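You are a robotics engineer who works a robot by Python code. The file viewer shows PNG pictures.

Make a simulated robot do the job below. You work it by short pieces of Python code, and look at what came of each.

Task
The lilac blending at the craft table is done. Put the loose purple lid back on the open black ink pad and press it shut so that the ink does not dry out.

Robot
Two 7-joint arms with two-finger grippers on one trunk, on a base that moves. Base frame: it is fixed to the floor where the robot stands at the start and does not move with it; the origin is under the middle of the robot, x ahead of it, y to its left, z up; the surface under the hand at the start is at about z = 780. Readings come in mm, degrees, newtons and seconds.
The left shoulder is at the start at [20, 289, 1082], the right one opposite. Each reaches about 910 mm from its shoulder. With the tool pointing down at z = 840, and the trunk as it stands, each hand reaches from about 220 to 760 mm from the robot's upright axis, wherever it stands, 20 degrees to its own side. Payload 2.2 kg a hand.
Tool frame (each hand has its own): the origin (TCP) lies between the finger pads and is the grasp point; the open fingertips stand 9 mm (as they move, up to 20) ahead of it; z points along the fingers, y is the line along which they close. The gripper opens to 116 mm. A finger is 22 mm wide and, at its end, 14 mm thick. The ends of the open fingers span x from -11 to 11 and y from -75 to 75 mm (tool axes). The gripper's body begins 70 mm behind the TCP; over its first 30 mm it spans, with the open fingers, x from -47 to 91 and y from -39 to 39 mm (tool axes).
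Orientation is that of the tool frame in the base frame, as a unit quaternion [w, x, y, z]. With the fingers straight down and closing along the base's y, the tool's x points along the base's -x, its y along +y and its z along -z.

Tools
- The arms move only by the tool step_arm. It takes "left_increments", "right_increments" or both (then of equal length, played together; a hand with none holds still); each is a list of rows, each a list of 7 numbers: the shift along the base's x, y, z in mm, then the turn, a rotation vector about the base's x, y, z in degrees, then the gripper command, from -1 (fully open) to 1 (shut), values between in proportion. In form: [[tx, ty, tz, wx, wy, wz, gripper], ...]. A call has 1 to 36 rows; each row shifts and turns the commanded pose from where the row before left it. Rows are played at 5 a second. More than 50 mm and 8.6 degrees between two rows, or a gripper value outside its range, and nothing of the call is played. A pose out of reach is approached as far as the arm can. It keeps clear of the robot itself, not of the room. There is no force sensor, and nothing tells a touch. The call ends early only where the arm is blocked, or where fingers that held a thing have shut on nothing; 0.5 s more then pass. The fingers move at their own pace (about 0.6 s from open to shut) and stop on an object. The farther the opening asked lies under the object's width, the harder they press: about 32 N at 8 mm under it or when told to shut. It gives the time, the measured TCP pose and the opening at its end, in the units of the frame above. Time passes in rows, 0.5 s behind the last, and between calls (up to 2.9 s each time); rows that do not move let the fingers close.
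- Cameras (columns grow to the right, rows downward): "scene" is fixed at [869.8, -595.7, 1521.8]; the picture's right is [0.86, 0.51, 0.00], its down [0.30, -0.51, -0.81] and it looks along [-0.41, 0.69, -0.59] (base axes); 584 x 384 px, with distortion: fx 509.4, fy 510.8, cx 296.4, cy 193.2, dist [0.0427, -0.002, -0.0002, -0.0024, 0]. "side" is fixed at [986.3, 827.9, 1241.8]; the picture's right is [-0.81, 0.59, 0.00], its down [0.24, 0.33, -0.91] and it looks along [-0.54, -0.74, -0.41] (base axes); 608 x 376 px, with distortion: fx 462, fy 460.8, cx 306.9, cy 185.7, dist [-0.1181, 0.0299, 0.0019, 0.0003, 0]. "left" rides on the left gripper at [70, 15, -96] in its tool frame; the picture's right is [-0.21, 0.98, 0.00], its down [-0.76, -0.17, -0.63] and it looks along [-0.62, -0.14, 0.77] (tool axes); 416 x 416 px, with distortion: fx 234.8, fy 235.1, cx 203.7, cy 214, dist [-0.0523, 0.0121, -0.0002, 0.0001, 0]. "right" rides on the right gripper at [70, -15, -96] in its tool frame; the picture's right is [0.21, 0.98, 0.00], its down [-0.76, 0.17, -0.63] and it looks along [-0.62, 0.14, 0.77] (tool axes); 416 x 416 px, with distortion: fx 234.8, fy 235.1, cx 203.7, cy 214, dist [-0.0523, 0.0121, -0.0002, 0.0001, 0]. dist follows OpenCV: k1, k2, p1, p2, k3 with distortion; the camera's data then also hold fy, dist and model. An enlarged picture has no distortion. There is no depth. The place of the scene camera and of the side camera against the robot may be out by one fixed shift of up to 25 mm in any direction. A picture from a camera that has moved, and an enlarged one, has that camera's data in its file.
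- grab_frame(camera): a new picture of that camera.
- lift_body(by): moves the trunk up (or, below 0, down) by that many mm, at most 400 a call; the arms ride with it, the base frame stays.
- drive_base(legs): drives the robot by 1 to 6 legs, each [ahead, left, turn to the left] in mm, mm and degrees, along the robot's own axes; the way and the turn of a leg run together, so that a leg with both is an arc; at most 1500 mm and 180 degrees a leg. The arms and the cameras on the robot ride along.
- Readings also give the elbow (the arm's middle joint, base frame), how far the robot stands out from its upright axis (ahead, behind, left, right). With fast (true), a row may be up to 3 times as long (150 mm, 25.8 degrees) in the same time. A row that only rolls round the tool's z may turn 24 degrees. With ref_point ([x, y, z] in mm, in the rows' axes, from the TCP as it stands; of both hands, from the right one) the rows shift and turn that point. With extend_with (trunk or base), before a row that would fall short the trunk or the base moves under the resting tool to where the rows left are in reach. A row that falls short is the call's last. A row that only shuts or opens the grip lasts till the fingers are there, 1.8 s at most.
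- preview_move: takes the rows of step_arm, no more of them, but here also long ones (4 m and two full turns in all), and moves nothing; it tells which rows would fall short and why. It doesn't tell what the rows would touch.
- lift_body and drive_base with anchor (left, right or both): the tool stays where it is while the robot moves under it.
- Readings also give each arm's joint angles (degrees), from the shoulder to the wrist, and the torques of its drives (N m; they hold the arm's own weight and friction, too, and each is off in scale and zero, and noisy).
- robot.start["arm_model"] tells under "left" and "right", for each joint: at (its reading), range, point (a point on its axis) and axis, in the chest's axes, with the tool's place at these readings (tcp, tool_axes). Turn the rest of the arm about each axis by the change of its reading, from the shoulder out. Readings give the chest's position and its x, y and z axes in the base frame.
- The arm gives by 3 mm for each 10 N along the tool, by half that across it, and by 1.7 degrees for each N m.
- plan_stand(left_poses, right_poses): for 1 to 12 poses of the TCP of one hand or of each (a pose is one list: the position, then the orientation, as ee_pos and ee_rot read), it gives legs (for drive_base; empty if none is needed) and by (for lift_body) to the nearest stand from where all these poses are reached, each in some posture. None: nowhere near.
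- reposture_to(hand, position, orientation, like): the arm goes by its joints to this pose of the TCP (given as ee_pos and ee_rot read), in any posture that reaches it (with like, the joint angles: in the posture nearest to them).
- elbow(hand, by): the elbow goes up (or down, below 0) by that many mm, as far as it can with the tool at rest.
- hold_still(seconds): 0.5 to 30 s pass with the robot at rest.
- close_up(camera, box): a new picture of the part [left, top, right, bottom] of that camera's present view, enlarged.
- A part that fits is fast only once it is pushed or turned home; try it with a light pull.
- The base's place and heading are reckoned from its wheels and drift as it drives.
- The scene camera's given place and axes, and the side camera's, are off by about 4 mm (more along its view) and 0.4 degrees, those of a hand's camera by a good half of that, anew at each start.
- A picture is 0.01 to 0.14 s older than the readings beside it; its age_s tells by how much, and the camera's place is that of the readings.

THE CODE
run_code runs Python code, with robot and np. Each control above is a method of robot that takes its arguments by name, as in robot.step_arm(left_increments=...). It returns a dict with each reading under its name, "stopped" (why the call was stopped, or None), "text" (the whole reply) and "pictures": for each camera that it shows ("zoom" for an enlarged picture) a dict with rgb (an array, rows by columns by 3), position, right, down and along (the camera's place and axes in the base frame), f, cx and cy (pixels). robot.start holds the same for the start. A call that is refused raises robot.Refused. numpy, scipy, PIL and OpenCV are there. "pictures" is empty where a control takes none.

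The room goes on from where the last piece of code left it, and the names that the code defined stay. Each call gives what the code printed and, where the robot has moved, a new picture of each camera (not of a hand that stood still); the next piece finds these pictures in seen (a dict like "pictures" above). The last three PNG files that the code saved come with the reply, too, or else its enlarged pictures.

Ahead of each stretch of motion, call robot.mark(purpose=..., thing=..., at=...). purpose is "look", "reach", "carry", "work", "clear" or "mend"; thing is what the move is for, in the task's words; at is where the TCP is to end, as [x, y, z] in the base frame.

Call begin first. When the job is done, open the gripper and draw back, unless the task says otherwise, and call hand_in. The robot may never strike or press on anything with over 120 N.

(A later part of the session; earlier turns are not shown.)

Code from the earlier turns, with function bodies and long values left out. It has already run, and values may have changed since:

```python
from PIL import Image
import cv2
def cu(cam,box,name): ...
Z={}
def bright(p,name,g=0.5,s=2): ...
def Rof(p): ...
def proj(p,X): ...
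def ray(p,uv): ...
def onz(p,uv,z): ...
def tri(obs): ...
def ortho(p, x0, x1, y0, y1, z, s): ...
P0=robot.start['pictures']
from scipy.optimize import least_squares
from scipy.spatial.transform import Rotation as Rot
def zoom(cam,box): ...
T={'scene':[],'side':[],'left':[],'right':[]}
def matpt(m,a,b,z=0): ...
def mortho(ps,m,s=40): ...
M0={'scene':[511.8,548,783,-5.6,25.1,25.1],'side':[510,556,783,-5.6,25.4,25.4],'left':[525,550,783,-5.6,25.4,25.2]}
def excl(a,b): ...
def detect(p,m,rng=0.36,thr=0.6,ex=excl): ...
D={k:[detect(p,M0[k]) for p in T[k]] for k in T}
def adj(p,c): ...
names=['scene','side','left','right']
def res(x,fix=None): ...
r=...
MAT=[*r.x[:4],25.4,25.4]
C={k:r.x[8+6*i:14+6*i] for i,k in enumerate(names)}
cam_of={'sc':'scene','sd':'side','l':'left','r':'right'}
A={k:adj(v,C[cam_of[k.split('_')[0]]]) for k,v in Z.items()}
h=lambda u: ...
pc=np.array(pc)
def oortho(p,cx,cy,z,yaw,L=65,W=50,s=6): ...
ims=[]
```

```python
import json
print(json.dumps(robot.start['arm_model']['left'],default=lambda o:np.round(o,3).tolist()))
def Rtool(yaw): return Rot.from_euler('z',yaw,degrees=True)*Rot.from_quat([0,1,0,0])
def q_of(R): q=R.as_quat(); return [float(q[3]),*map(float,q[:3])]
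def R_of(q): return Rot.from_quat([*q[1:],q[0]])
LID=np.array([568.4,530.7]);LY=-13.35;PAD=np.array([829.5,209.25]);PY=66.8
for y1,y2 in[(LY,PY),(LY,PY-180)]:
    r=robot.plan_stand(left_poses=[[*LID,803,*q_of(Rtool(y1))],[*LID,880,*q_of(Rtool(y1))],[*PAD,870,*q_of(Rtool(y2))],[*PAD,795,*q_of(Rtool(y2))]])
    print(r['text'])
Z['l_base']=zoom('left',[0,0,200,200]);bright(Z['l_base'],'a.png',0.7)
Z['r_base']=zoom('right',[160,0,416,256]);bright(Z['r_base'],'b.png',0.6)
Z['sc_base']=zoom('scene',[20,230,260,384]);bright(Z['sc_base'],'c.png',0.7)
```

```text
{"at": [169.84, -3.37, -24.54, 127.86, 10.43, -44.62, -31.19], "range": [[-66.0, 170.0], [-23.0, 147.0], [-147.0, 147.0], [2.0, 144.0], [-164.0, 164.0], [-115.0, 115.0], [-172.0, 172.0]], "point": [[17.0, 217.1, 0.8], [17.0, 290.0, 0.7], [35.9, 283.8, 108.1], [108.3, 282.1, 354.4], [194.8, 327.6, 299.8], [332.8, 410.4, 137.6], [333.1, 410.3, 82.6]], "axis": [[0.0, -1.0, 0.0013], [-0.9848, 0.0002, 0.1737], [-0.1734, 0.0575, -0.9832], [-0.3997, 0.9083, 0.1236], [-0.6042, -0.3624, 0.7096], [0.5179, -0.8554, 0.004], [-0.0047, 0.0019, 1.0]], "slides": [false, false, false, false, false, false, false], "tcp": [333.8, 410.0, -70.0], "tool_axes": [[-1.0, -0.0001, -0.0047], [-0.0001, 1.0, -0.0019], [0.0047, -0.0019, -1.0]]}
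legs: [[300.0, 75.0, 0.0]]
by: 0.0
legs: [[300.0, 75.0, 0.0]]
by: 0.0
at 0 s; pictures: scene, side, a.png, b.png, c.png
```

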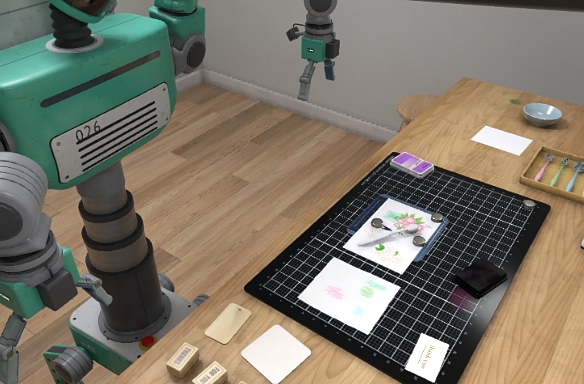

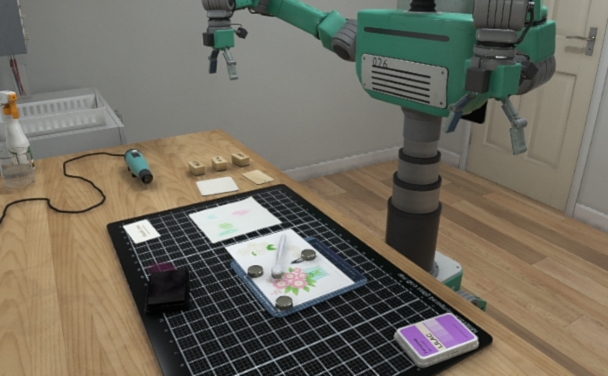

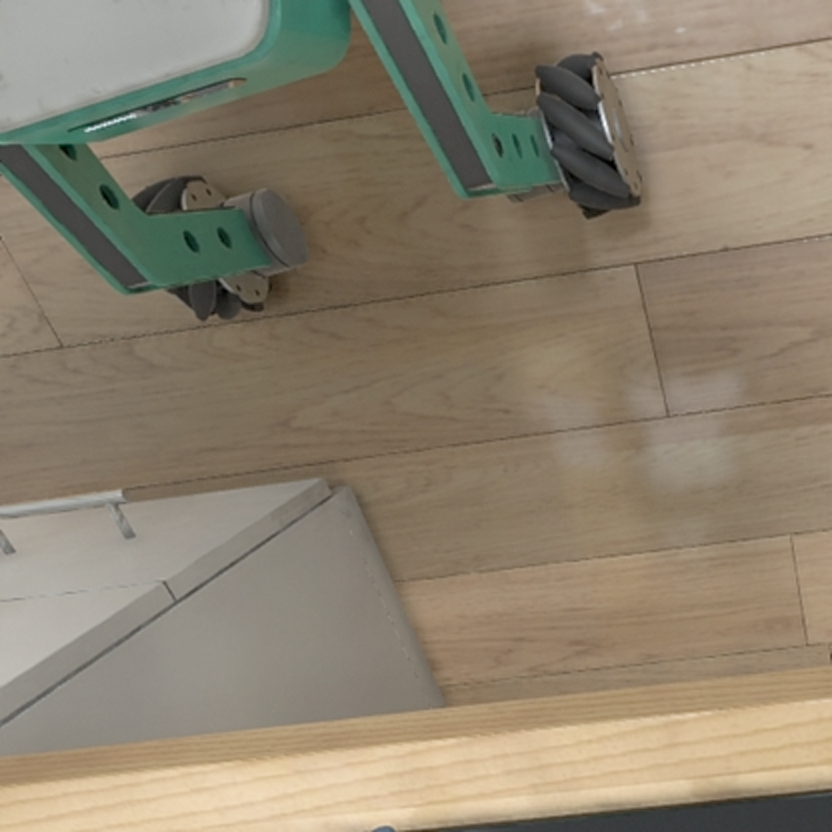

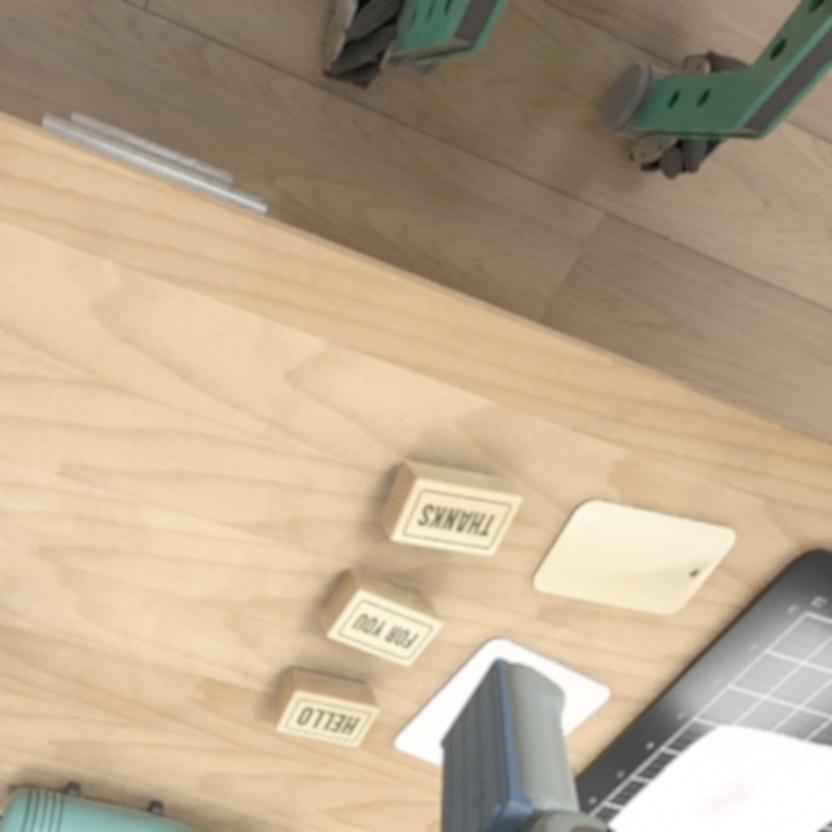

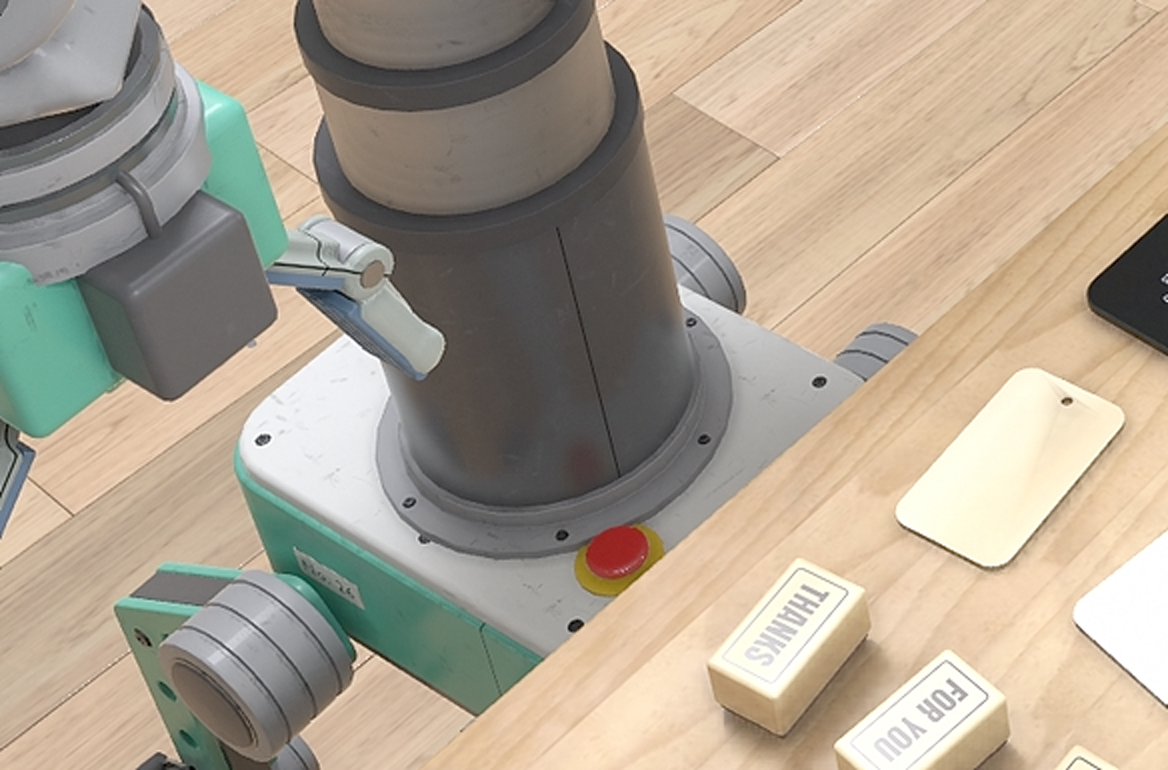

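```python
p=adj(Z['l_base'],C['left'])
for n,u,z in[('cab corner',(322,479),20),('cab corner2',(349,486),0),('cab back',(442,706),0),('wheelR',(215,320),50),('wheelL',(600,215),50),('wheelLout',(640,200),50),('kneeL',(465,197),200),('kneeR',(125,293),200)]:
    print(n,onz(p,h(u),z))
pr=adj(Z['r_base'],C['right'])
print('kneeL',tri([(p,h((462,197))),(pr,h((762,138)))]))
pl=adj(P0['left'],C['left'])
print('cab2',onz(pl,[(311,81),(303,140)],0))
print('table edge',onz(pl,[(0,188),(200,163),(410,145)],780))
AM=robot.start['arm_model']['left']
at=np.array(AM['at']);pts=np.array(AM['point']);axs=np.array(AM['axis']);rngs=np.array(AM['range'])
def fk(q):
    R=np.eye(3);t=np.zeros(3);el=None
    for i in range(7):
        Ri=Rot.from_rotvec(axs[i]/np.linalg.norm(axs[i])*np.radians(q[i]-at[i])).as_matrix()
        if i==3: el=R@pts[3]+t
        t=t+R@(pts[i]-Ri@pts[i]);R=R@Ri
    return R@np.array(AM['tcp'])+t,R@np.array(AM['tool_axes']).T,el
print(np.linalg.norm(pts[3]-pts[1]),np.linalg.norm(pts[5]-pts[3]))
for e in (2,10,20,30,40,50,60,70,80):
    q=at.copy();q[3]=e;t,R,_=fk(q);print(e,np.linalg.norm(t-207.6*R[:,2]-pts[1]))
for dx in (0,100,130,150,170,200,250):
    print(dx,[np.linalg.norm(np.array([*P,800+207.6])-np.array([21+dx,289,1083])).round() for P in (LID,PAD)])
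```

```text
cab corner [[ 436.63 -218.2    20.  ]]
cab corner2 [[ 453.01 -204.02    0.  ]]
cab back [[ 732.36 -234.81    0.  ]]
wheelR [[ 275.95 -220.16   50.  ]]
wheelL [[277.32 182.57  50.  ]]
wheelLout [[274.59 222.72  50.  ]]
kneeL [[243.26 117.   200.  ]]
kneeR [[ 242.41 -189.92  200.  ]]
kneeL (array([246.53, 140.85, 276.48]), [1.3, 1.3])
cab2 [[537.55 822.42   0.  ]
 [796.23 798.45   0.  ]]
table edge [[402.29  38.74 780.  ]
 [430.99 380.56 780.  ]
 [464.66 690.73 780.  ]]
365.3789676486592 337.4364829119696
2 701.0242250455332
10 702.8281780119006
20 700.2761384664775
30 692.4031303968975
40 679.2693688868768
50 660.9753361561985
60 637.6610660084033
70 609.505159802109
80 576.7235590601246
0 [np.float64(603.0), np.float64(816.0)]
100 [np.float64(514.0), np.float64(717.0)]
130 [np.float64(488.0), np.float64(687.0)]
150 [np.float64(471.0), np.float64(668.0)]
170 [np.float64(454.0), np.float64(648.0)]
200 [np.float64(430.0), np.float64(618.0)]
250 [np.float64(391.0), np.float64(569.0)]
at 0 s; pictures: none, as the robot has not moved
```

```python
robot.mark(purpose="reach",thing="purple lid",at=[529,497,1009])
r=robot.drive_base(legs=[[190,90,0]])
print(r['text'])
```

```text
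time_s: 2.2
left_ee_pos: [521.5, 503.0, 1008.4]
left_ee_rot: [-0.001, -0.005, 1.0, 0.001]
left_grip_width: 114.5
left_joint angles: [169.8, -3.4, -24.6, 127.9, 10.4, -44.7, -31.2]
left_joint torques: [8.08, -3.08, -0.7, -6.33, -0.05, 0.05, -0.04]
left_elbow: [293.4, 375.3, 1434.9]
right_ee_pos: [606.2, -299.2, 1006.0]
right_ee_rot: [0.0, -0.005, 1.0, 0.001]
right_grip_width: 114.5
right_joint angles: [140.8, 64.1, 50.8, 115.2, 111.5, 89.0, -136.3]
right_joint torques: [9.72, -9.34, 8.82, -3.4, 0.11, 0.01, -0.08]
right_elbow: [342.0, -510.3, 1212.5]
trunk travel left (down, up): [-226.0, 264.0]
robot x, y, heading: [186.2, 93.5, 0.5]
stands out: [471.0, 313.0, 483.0, 688.0]
chest position: [188.6, 91.4, 1082.0]
chest axes: [[0.9999, 0.0099, -0.0027], [-0.0099, 0.9999, 0.0014], [0.0027, -0.0013, 1.0]]
at 2 s; pictures: scene, right, left, side
```

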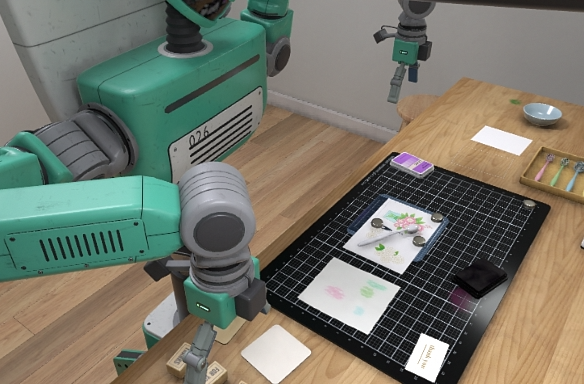

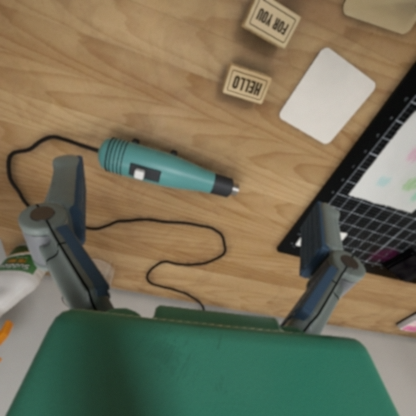

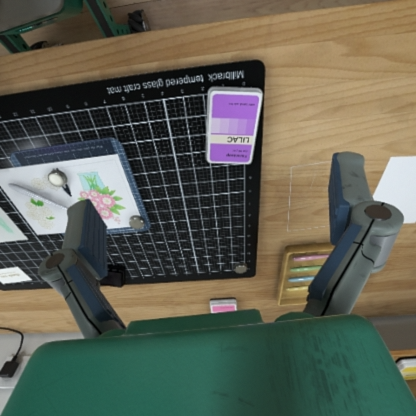

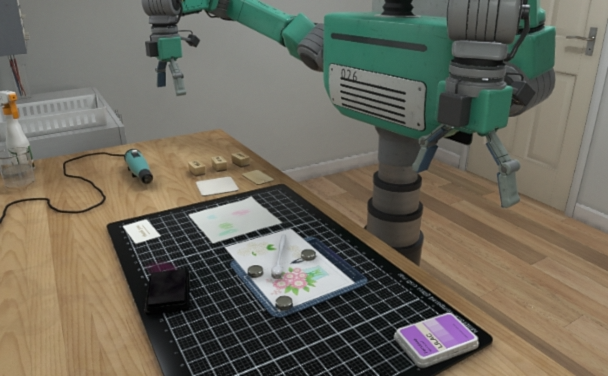

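```python
st=r
def locate(cam,boxes,c0,ex=excl,thr=0.6):
    ts=[zoom(cam,b) for b in boxes]; c=np.array(c0,float)
    for it in range(2):
        ds=[detect(adj(p,c),MAT,ex=ex,thr=thr) for p in ts]
        f=lambda c:np.concatenate([(proj(adj(p,c),matpt(MAT,d[:,0],d[:,1]))-d[:,2:4]).ravel() for p,d in zip(ts,ds)])
        rr=least_squares(f,c,loss='cauchy',f_scale=0.5 if it else 3); c=rr.x
    print(cam,[len(d) for d in ds],c,'med res',np.median(abs(rr.fun)))
    return c,ts
c1,ts1=locate('left',[(120,70,280,230),(130,160,260,290),(0,80,140,220)],C['left'])
print(C['left'])
LOG=[(robot.start,P0['left'],C['left']),(st,ts1[0],c1)]
a=zoom('side',[400,90,540,220]);b=zoom('scene',[365,30,445,110]);c=zoom('left',[20,90,410,330])
bright(a,'a.png',0.7);bright(b,'b.png',0.7);bright(c,'c.png',0.7)
H1=(a,b,c)
```

```text
left [38, 63, 6] [ 1.87  0.   -1.34 -0.32  0.14  0.2 ] med res 0.029262830800490747
[ 1.45 -0.28 -1.68 -0.28  0.1   0.23]
at 2 s; pictures: a.png, b.png, c.png
```

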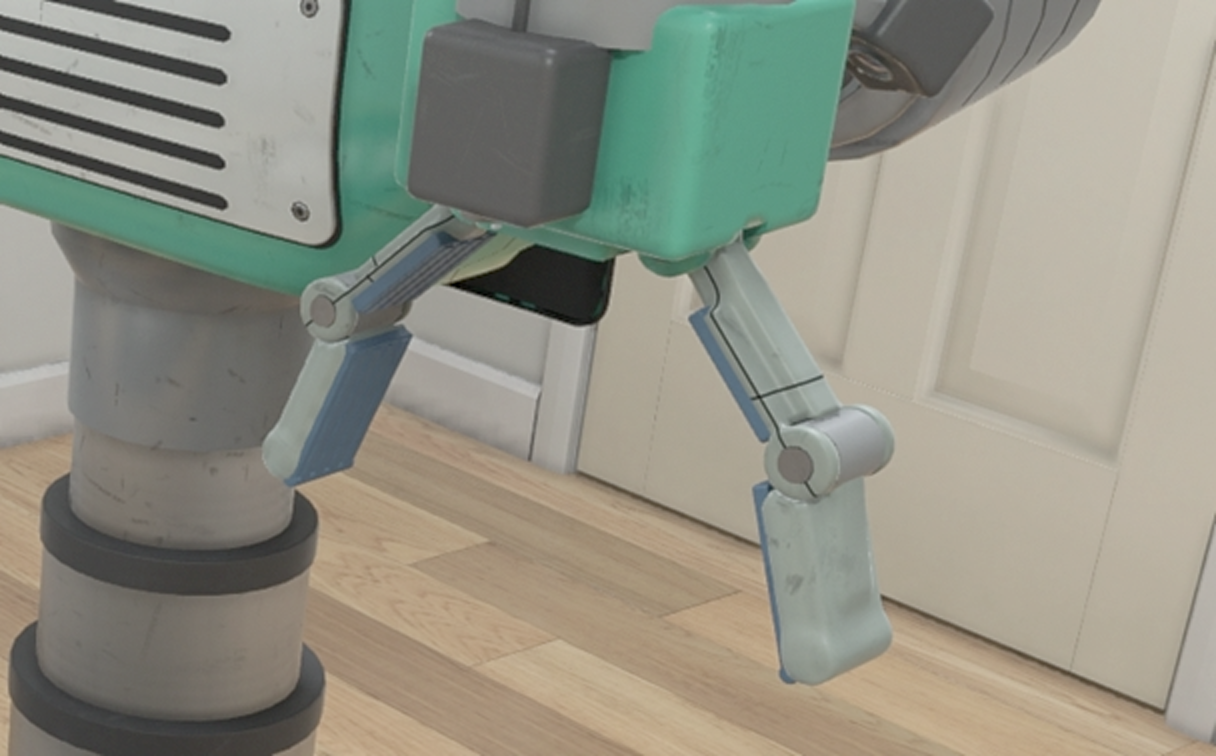

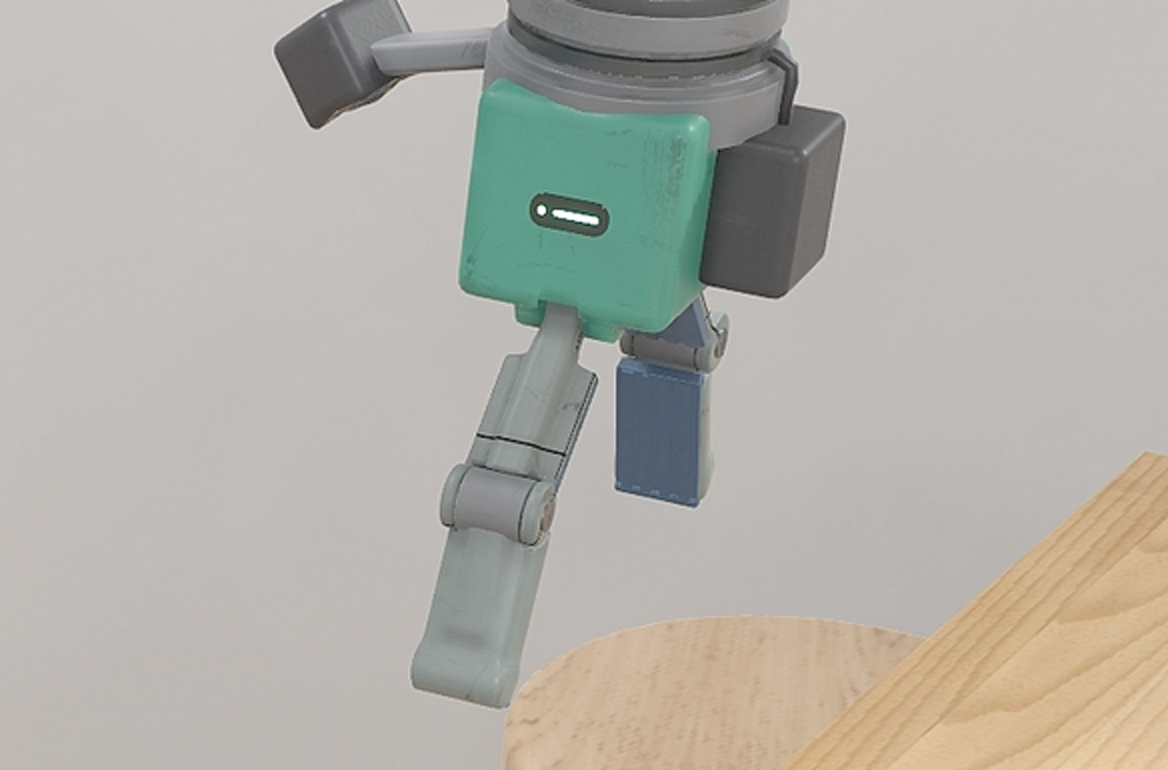

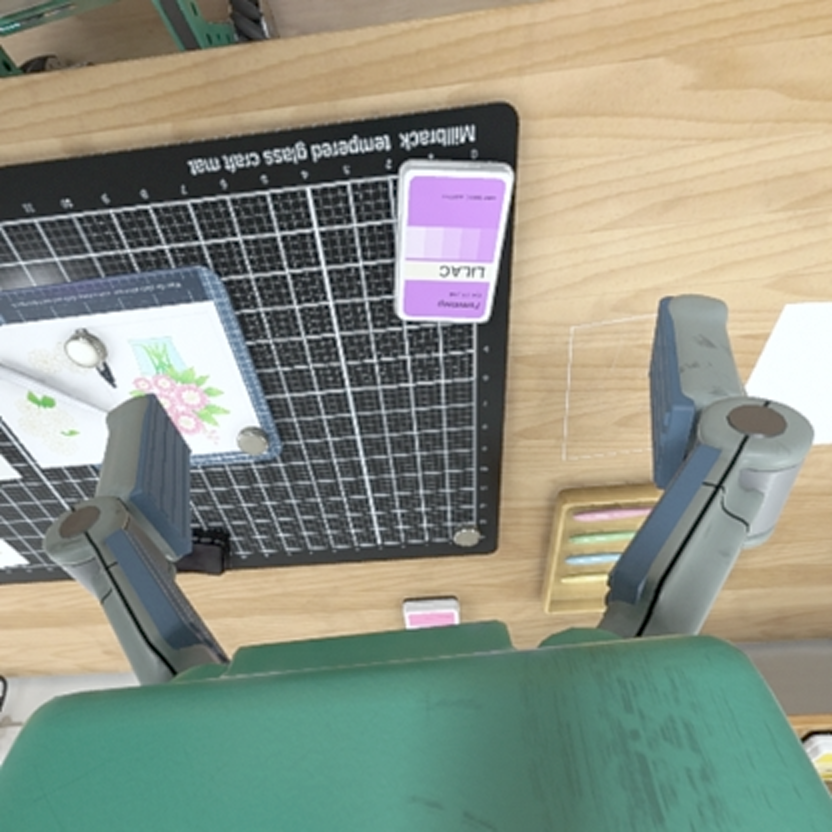

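```python
a,b,c=adj(H1[0],C['side']),adj(H1[1],C['scene']),adj(H1[2],c1)
Rt=R_of(st['left_ee_rot']);tp=np.array(st['left_ee_pos'])
for n,o in[('+y,-x',[(b,h((616,490))),(c,h((662,298)))]),('+y,+x',[(b,h((697,506))),(a,h((783,682))),(c,h((650,372)))]),('-y,+x',[(a,h((291,486))),(c,h((190,447)))]),('-y,-x',[(a,h((352,467))),(c,h((153,394)))]),
  ('pin+y +x',[(a,h((794,463))),(b,h((721,345)))]),('pin-y +x',[(a,h((322,311))),(b,h((548,515)))])]:
    X,e=tri(o);print(n,X,e,Rt.inv().apply(X-tp))
def gcmd(w): return 1-2*w/116
def ease(t): return t*t*(3-2*t)
def rows_from(poses,p0,R0):
    out=[]
    for p,R,g in poses:
        out.append([*map(float,np.array(p)-p0),*map(float,(R*R0.inv()).as_rotvec(degrees=True)),float(g)]);p0=np.array(p);R0=R
    return out
def line(p0,R0,g0,p1,R1,g1,n,e=ease):
    rv=(R1*R0.inv()).as_rotvec()
    return [(np.array(p0)+(np.array(p1)-p0)*e(i/n),Rot.from_rotvec(rv*e(i/n))*R0,g0+(g1-g0)*min(1,1.5*i/n)) for i in range(1,n+1)]
p1=np.array([*LID,835.]);R1=Rtool(LY)
rows=rows_from(line(tp,Rt,-1,p1,R1,gcmd(82),9),tp,Rt)
ps=[(p1,R1,0),([*LID,803],R1,0),([*LID,870],R1,0),([*PAD,860],Rtool(PY),0),([*PAD,795],Rtool(PY),0)]
print(robot.preview_move(left_increments=rows_from(ps,tp,Rt))['text'])
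```

```text
+y,-x [514.08 568.93 998.56] [0.0, 0.0] [ 6.74 65.99  9.99]
+y,+x [535.45 569.32 998.55] [0.4, 0.1, 0.4] [-14.63  66.15   9.96]
-y,+x [536.05 438.07 998.2 ] [0.4, 0.4] [-13.92 -65.09  10.04]
-y,-x [515.18 438.49 999.  ] [0.3, 0.3] [  6.95 -64.46   9.29]
pin+y +x [ 537.06  563.59 1044.94] [0.5, 0.5] [-16.09  60.5  -36.45]
pin-y +x [ 538.33  443.36 1044.97] [0.0, 0.0] [-16.16 -59.73 -36.72]
every row is in reach
at 2 s; pictures: scene, side
```

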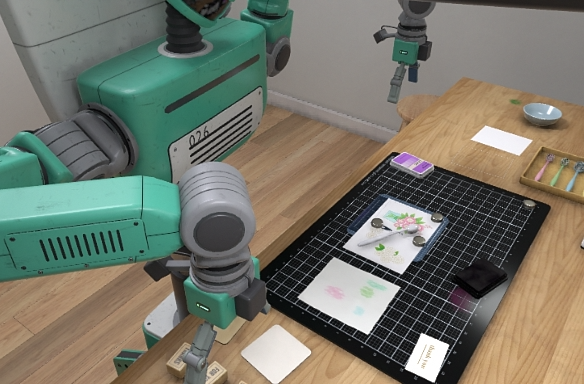

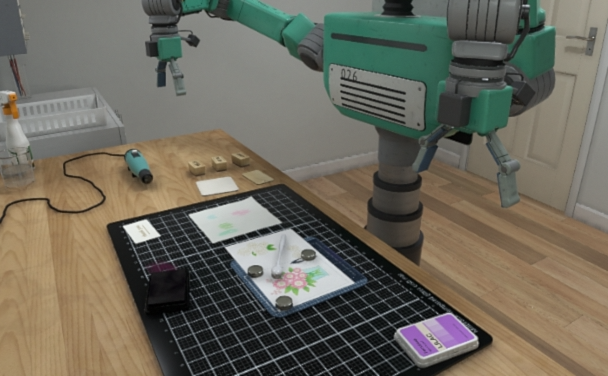

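```python
OFF=np.array([3.7,0.7,-0.8])
cur=dict(p=tp.copy(),R=Rt,g=-1.)
def play(poses):
    global st
    rows=rows_from(poses,cur['p'],cur['R'])
    st=robot.step_arm(left_increments=rows)
    cur.update(p=np.array(poses[-1][0],float),R=poses[-1][1],g=poses[-1][2])
    print('stopped:',st['stopped'],'t',st['time_s'],'cmd',cur['p'],'pos',st['left_ee_pos'],'roterr',(R_of(st['left_ee_rot'])*cur['R'].inv()).as_rotvec(degrees=True),'w',st['left_grip_width'])
    print(st['left_joint angles'],st['left_joint torques'],st['chest position'])
    return st
p1=np.array([*LID,826.])-OFF
robot.mark(purpose="reach",thing="purple lid",at=[float(p1[0]),float(p1[1]),805.])
play(line(cur['p'],cur['R'],-1,p1,Rtool(LY),gcmd(80),10))
a=zoom('side',[385,270,505,376]);b=zoom('scene',[375,120,455,185]);c=zoom('left',[70,70,350,350])
bright(a,'a.png',0.8);bright(b,'b.png',0.8);bright(c,'c.png',0.8)
H2=(a,b,c)
```

```text
stopped: None t 5.3 cmd [564.7 530.  826.8] pos [562.1, 530.3, 827.4] roterr [-0.24 -0.09  0.14] w 79.1
[143.2, 12.8, -18.4, 123.4, 5.0, -17.9, -40.7] [12.26, -6.37, 0.4, -2.97, -0.08, -0.07, -0.08] [190.8, 92.1, 1080.3]
at 5 s; pictures: scene, left, side, a.png, b.png, c.png
```

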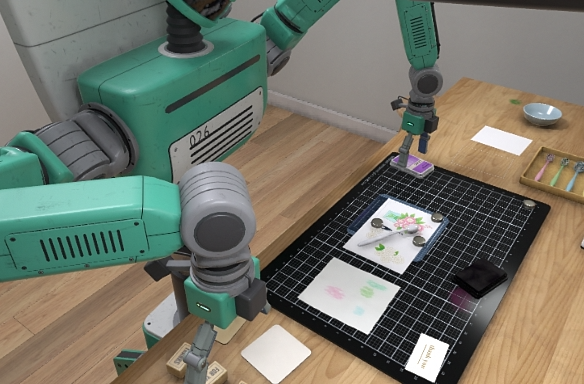

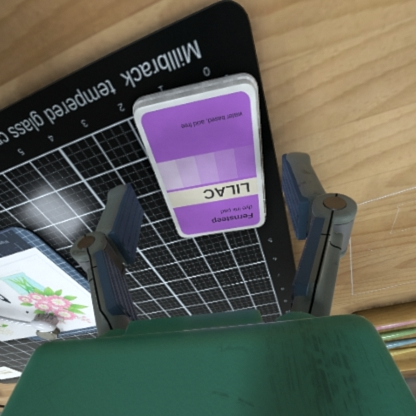

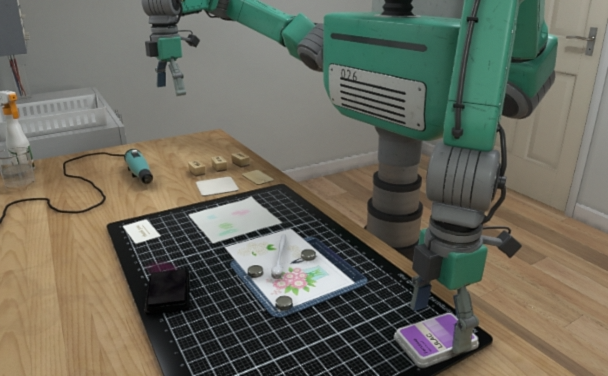

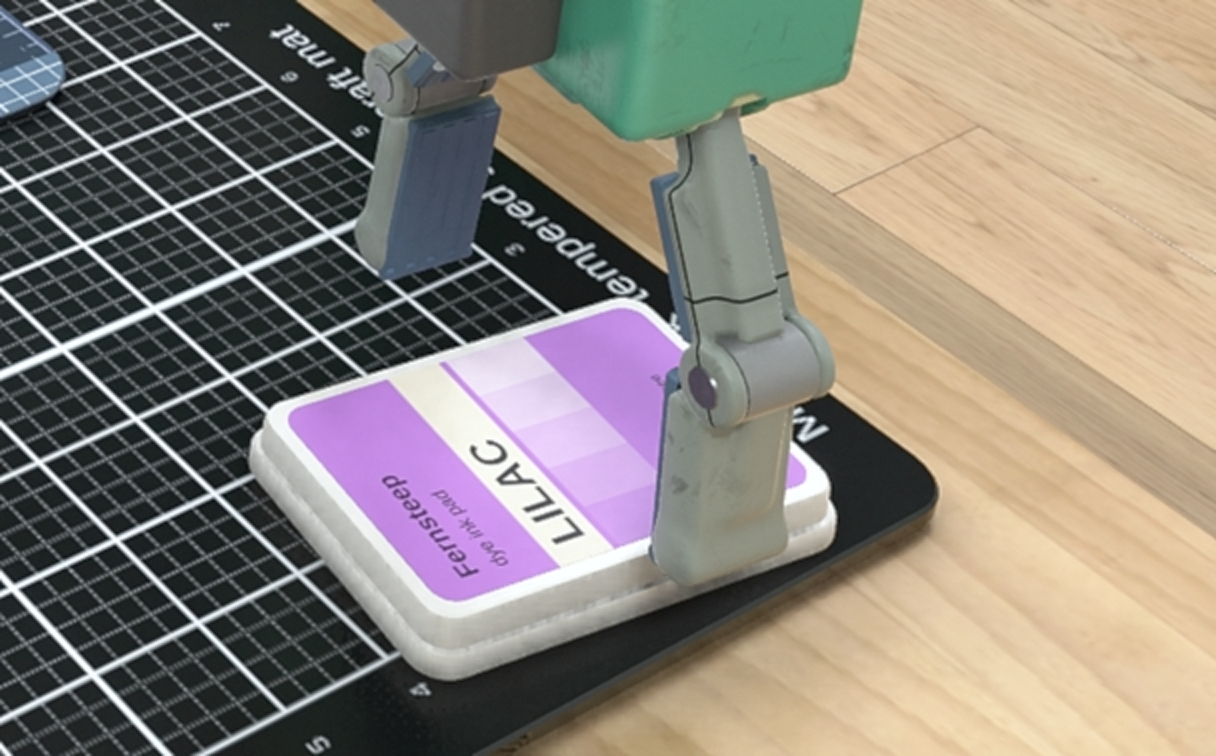

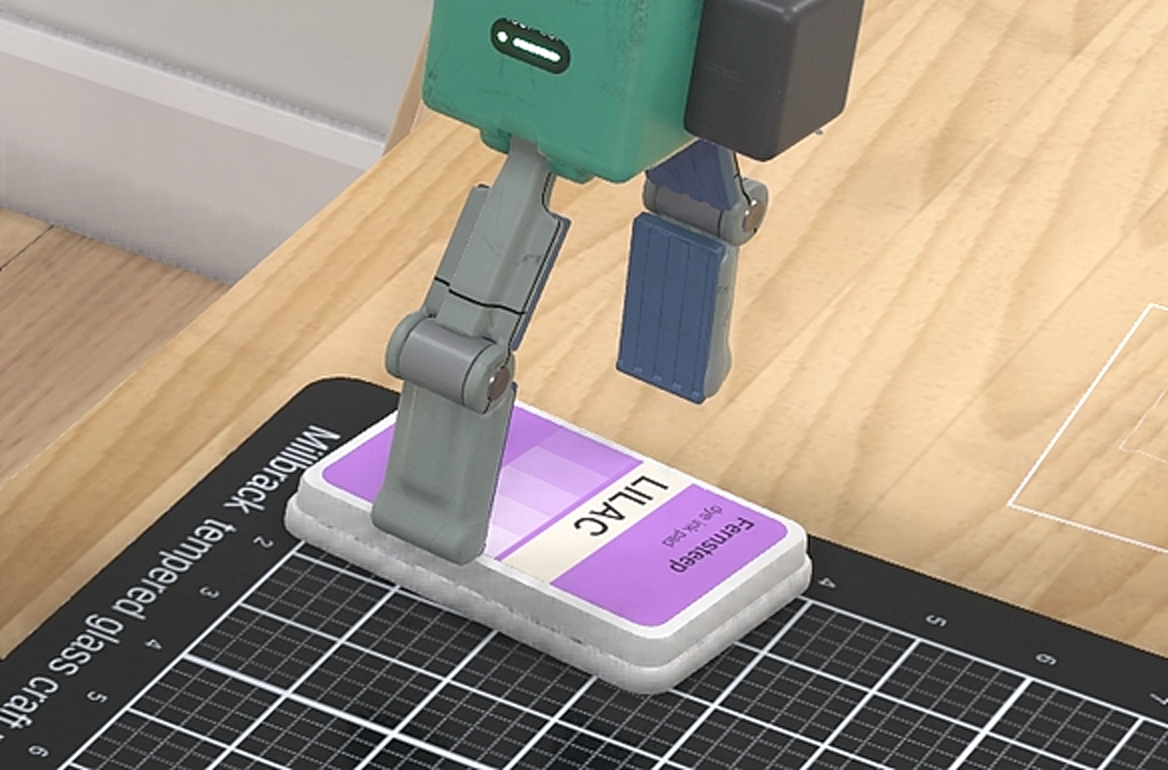

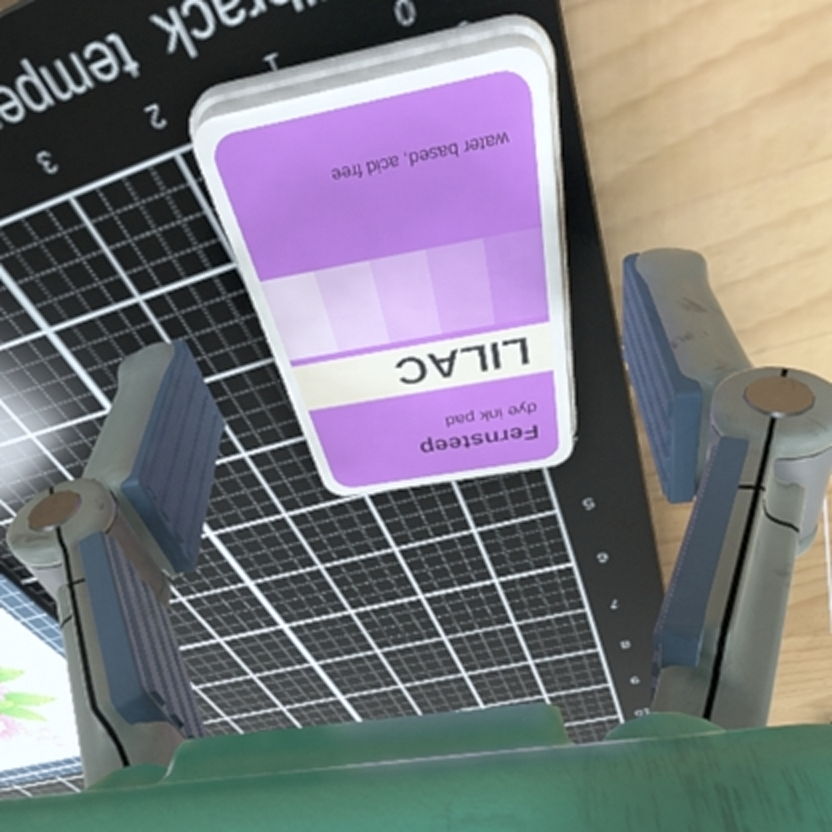

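```python
c2,ts2=locate('left',[(120,210,280,330),(0,110,170,280)],c1)
LOG.append((st,ts2[0],c2))
a,b,c=adj(H2[0],C['side']),adj(H2[1],C['scene']),adj(H2[2],c2)
Rt=R_of(st['left_ee_rot']);tp=np.array(st['left_ee_pos'])
XX=[]
for n,o in[('+y,-x',[(b,h((617,368))),(c,h((624,257)))]),('+y,+x',[(b,h((701,404))),(c,h((623,342)))]),('-y,+x',[(a,h((387,279))),(c,h((225,414)))]),('-y,-x',[(a,h((471,256))),(c,h((185,339)))]),
  ('+y,-x top',[(b,h((635,216))),(c,h((672,389)))]),('-y,-x top',[(a,h((501,103))),(c,h((140,477)))]),
  ('pin+y +x',[(a,h((702,386))),(b,h((753,215)))]),('pin-y +x',[(a,h((379,85))),(b,h((498,383)))])]:
    X,e=tri(o);print(n,X,e,Rt.inv().apply(X-tp));XX.append(X)
print(np.mean(XX[:4],0),np.mean(XX[:4],0)-tp)
def rrect(cx,cy,yaw,L,W,rad,z,n=8):
    pts=[]
    for k,(sx,sy) in enumerate([(1,1),(-1,1),(-1,-1),(1,-1)]):
        for t in np.linspace(0,np.pi/2,n):
            pts.append([sx*(L/2-rad)+rad*np.cos(t+k*np.pi/2),sy*(W/2-rad)+rad*np.sin(t+k*np.pi/2),0])
    return Rot.from_euler('z',yaw,degrees=True).apply(pts)+[cx,cy,z]
def overlay(p,curves,name,g=0.7,s=2):
    im=cv2.resize((255*(p['rgb']/255.)**g).astype(np.uint8),None,fx=s,fy=s,interpolation=cv2.INTER_CUBIC)
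    for cv,col in zip(curves,[(255,0,0),(0,255,0),(0,160,255),(255,255,0),(255,0,255),(0,255,255)]):
        uv=(proj(p,cv)+0.5)*s-0.5
        cv2.polylines(im,[np.round(uv*16).astype(np.int32)],True,col,1,cv2.LINE_AA,4)
    Image.fromarray(im).save(name)
zm=MAT[2]
overlay(A['sd_lid'],[rrect(*LID,LY,95,63,6,797.5),rrect(*LID,LY,99,67,8,zm+6),rrect(*LID,LY,99,67,8,zm)],'a.png',1.5)
pcv=[rrect(*PAD,PY,86,55,2,799.9),rrect(*PAD,PY,92,60.5,5,zm+11),rrect(*PAD,PY,99,67,7,zm+4.5),rrect(*PAD,PY,99,67,7,zm)]
overlay(A['sd_pad'],pcv,'b.png',0.5);overlay(A['sc_pad'],pcv,'c.png',0.5)
```

```text
left [25, 7] [ 2.56 -0.43 -1.82 -0.24  0.16  0.15] med res 0.0416696703120607
+y,-x [565.91 573.68 808.76] [0.2, 0.2] [ 6.25 43.17 18.46]
+y,+x [586.15 570.05 806.94] [1.3, 1.3] [-14.27  44.27  20.33]
-y,+x [566.12 486.39 807.93] [0.8, 0.8] [-13.9  -41.75  19.66]
-y,-x [546.32 491.47 808.76] [0.0, 0.0] [  6.53 -41.34  18.78]
+y,-x top [564.73 570.57 849.05] [0.6, 0.6] [  6.59  39.73 -21.82]
-y,-x top [546.83 494.72 849.68] [0.7, 0.7] [  6.68 -38.21 -22.15]
pin+y +x [589.73 575.46 854.88] [0.1, 0.1] [-16.65  50.18 -27.63]
pin-y +x [567.32 479.02 854.7 ] [0.3, 0.3] [-16.87 -48.83 -27.07]
[566.12 530.4  808.1 ] [  4.02   0.1  -19.3 ]
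at 5 s; pictures: a.png, b.png, c.png
```

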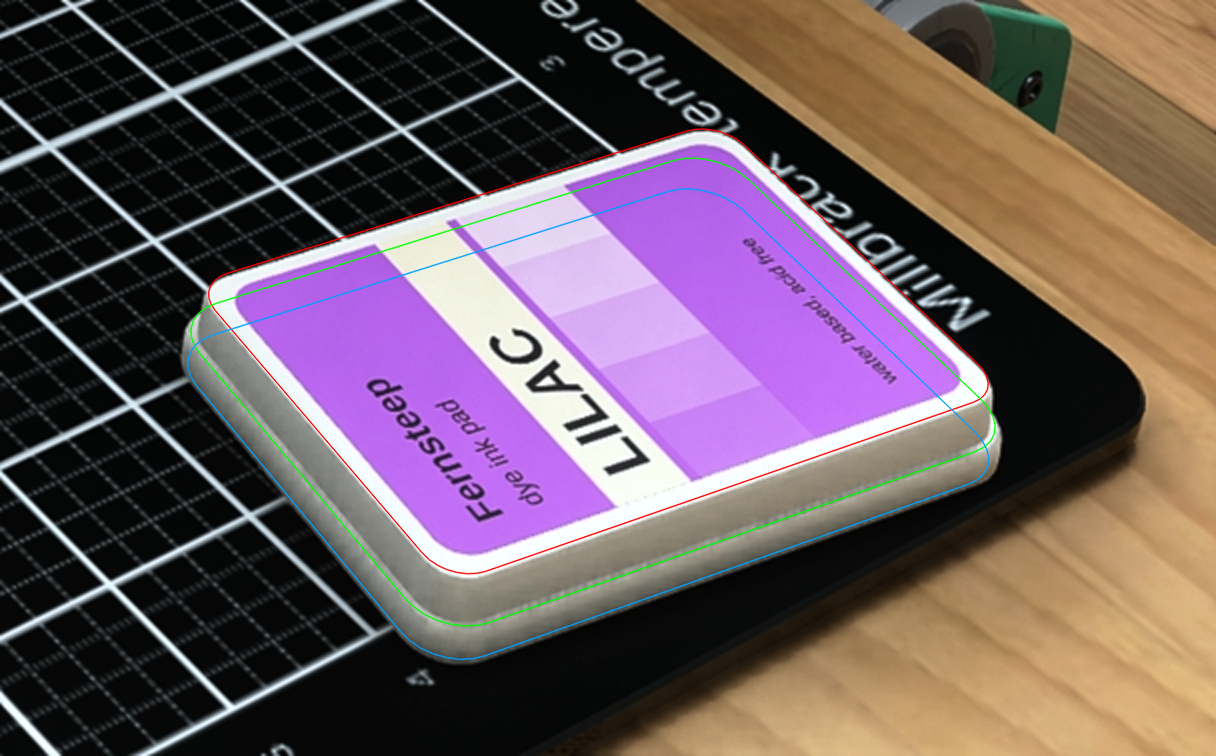

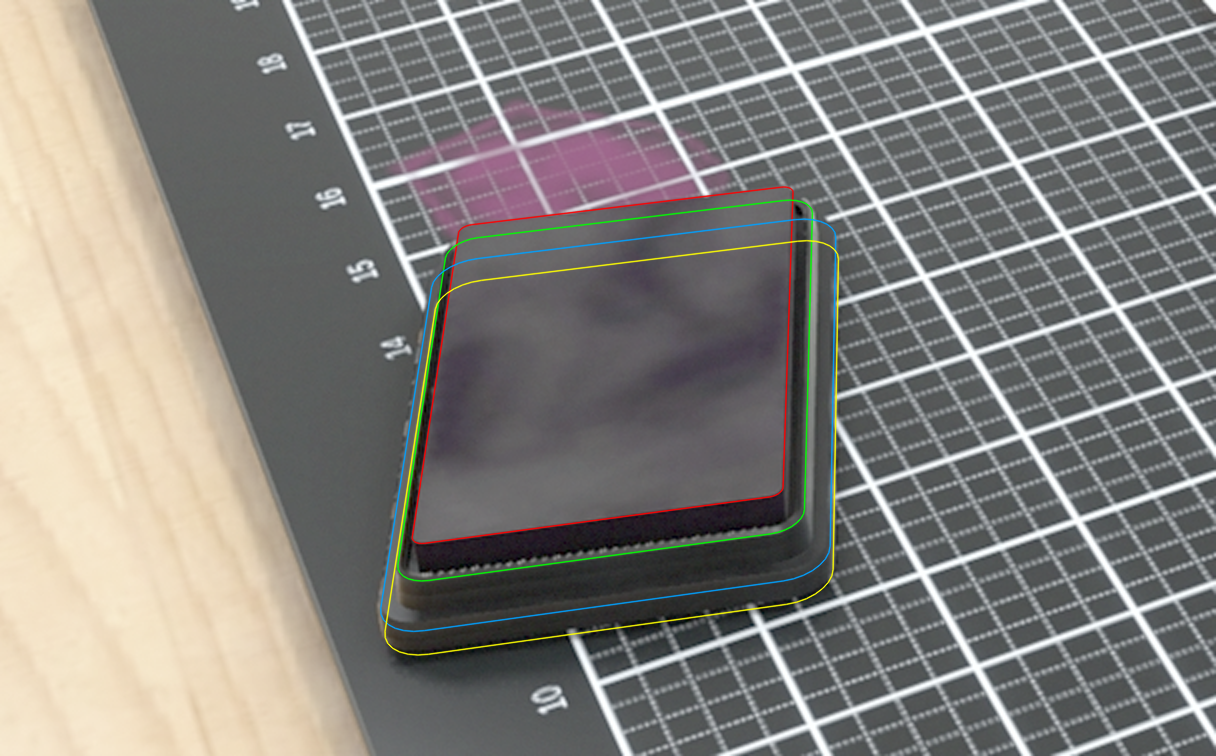

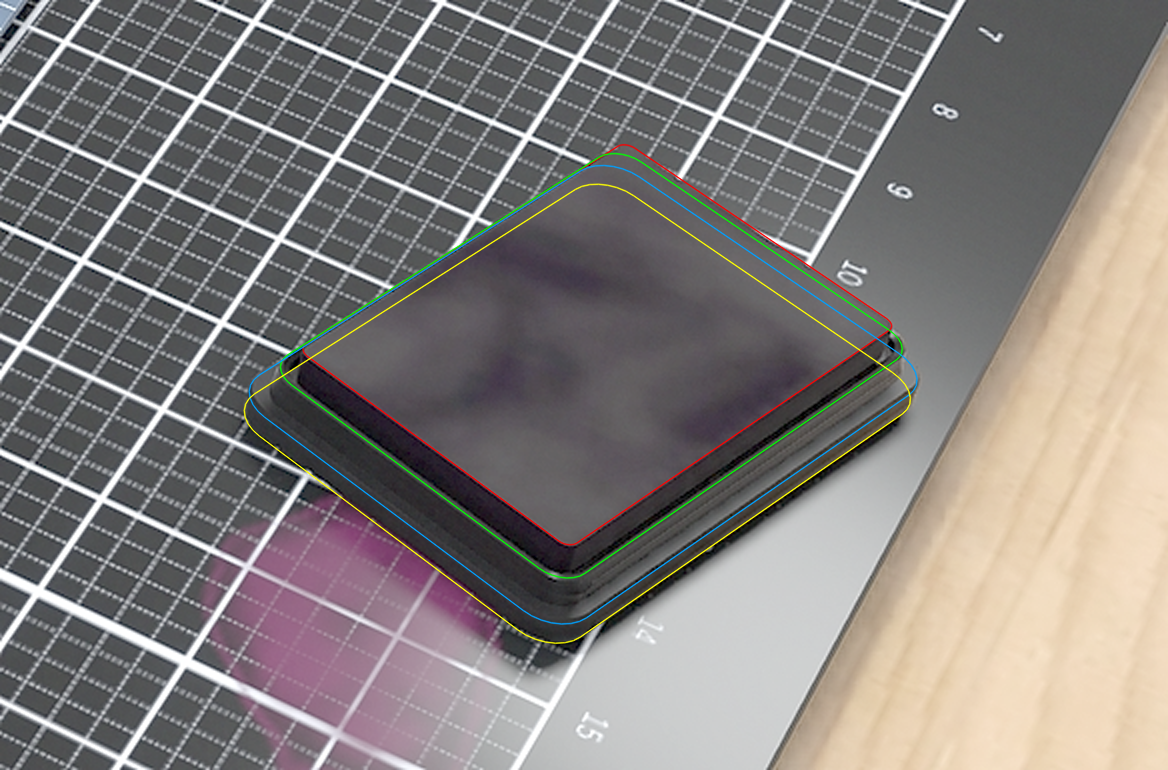

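```python
p1=cur['p']+[2.3,0.3,-20.4]
robot.mark(purpose="reach",thing="purple lid",at=[564.4,530.6,807.])
g=cur['g']
ps=line(cur['p'],cur['R'],g,p1,cur['R'],g,4)+[(p1,cur['R'],gcmd(68)),(p1,cur['R'],gcmd(54))]
play(ps)
a=zoom('side',[385,280,505,376]);b=zoom('scene',[375,125,455,185]);c=zoom('left',[70,70,350,350])
bright(a,'a.png',0.9);bright(b,'b.png',0.9);bright(c,'c.png',0.9)
H3=(a,b,c)
```

```text
stopped: None t 7.4 cmd [567.  530.3 806.4] pos [565.6, 530.0, 808.6] roterr [-0.11  0.01  0.25] w 64.0
[140.1, 13.6, -17.4, 122.1, 5.0, -16.1, -40.5] [12.66, -7.32, 0.46, -3.36, -0.04, -0.08, 0.03] [191.0, 92.1, 1080.3]
at 7 s; pictures: scene, left, side, a.png, b.png, c.png
```

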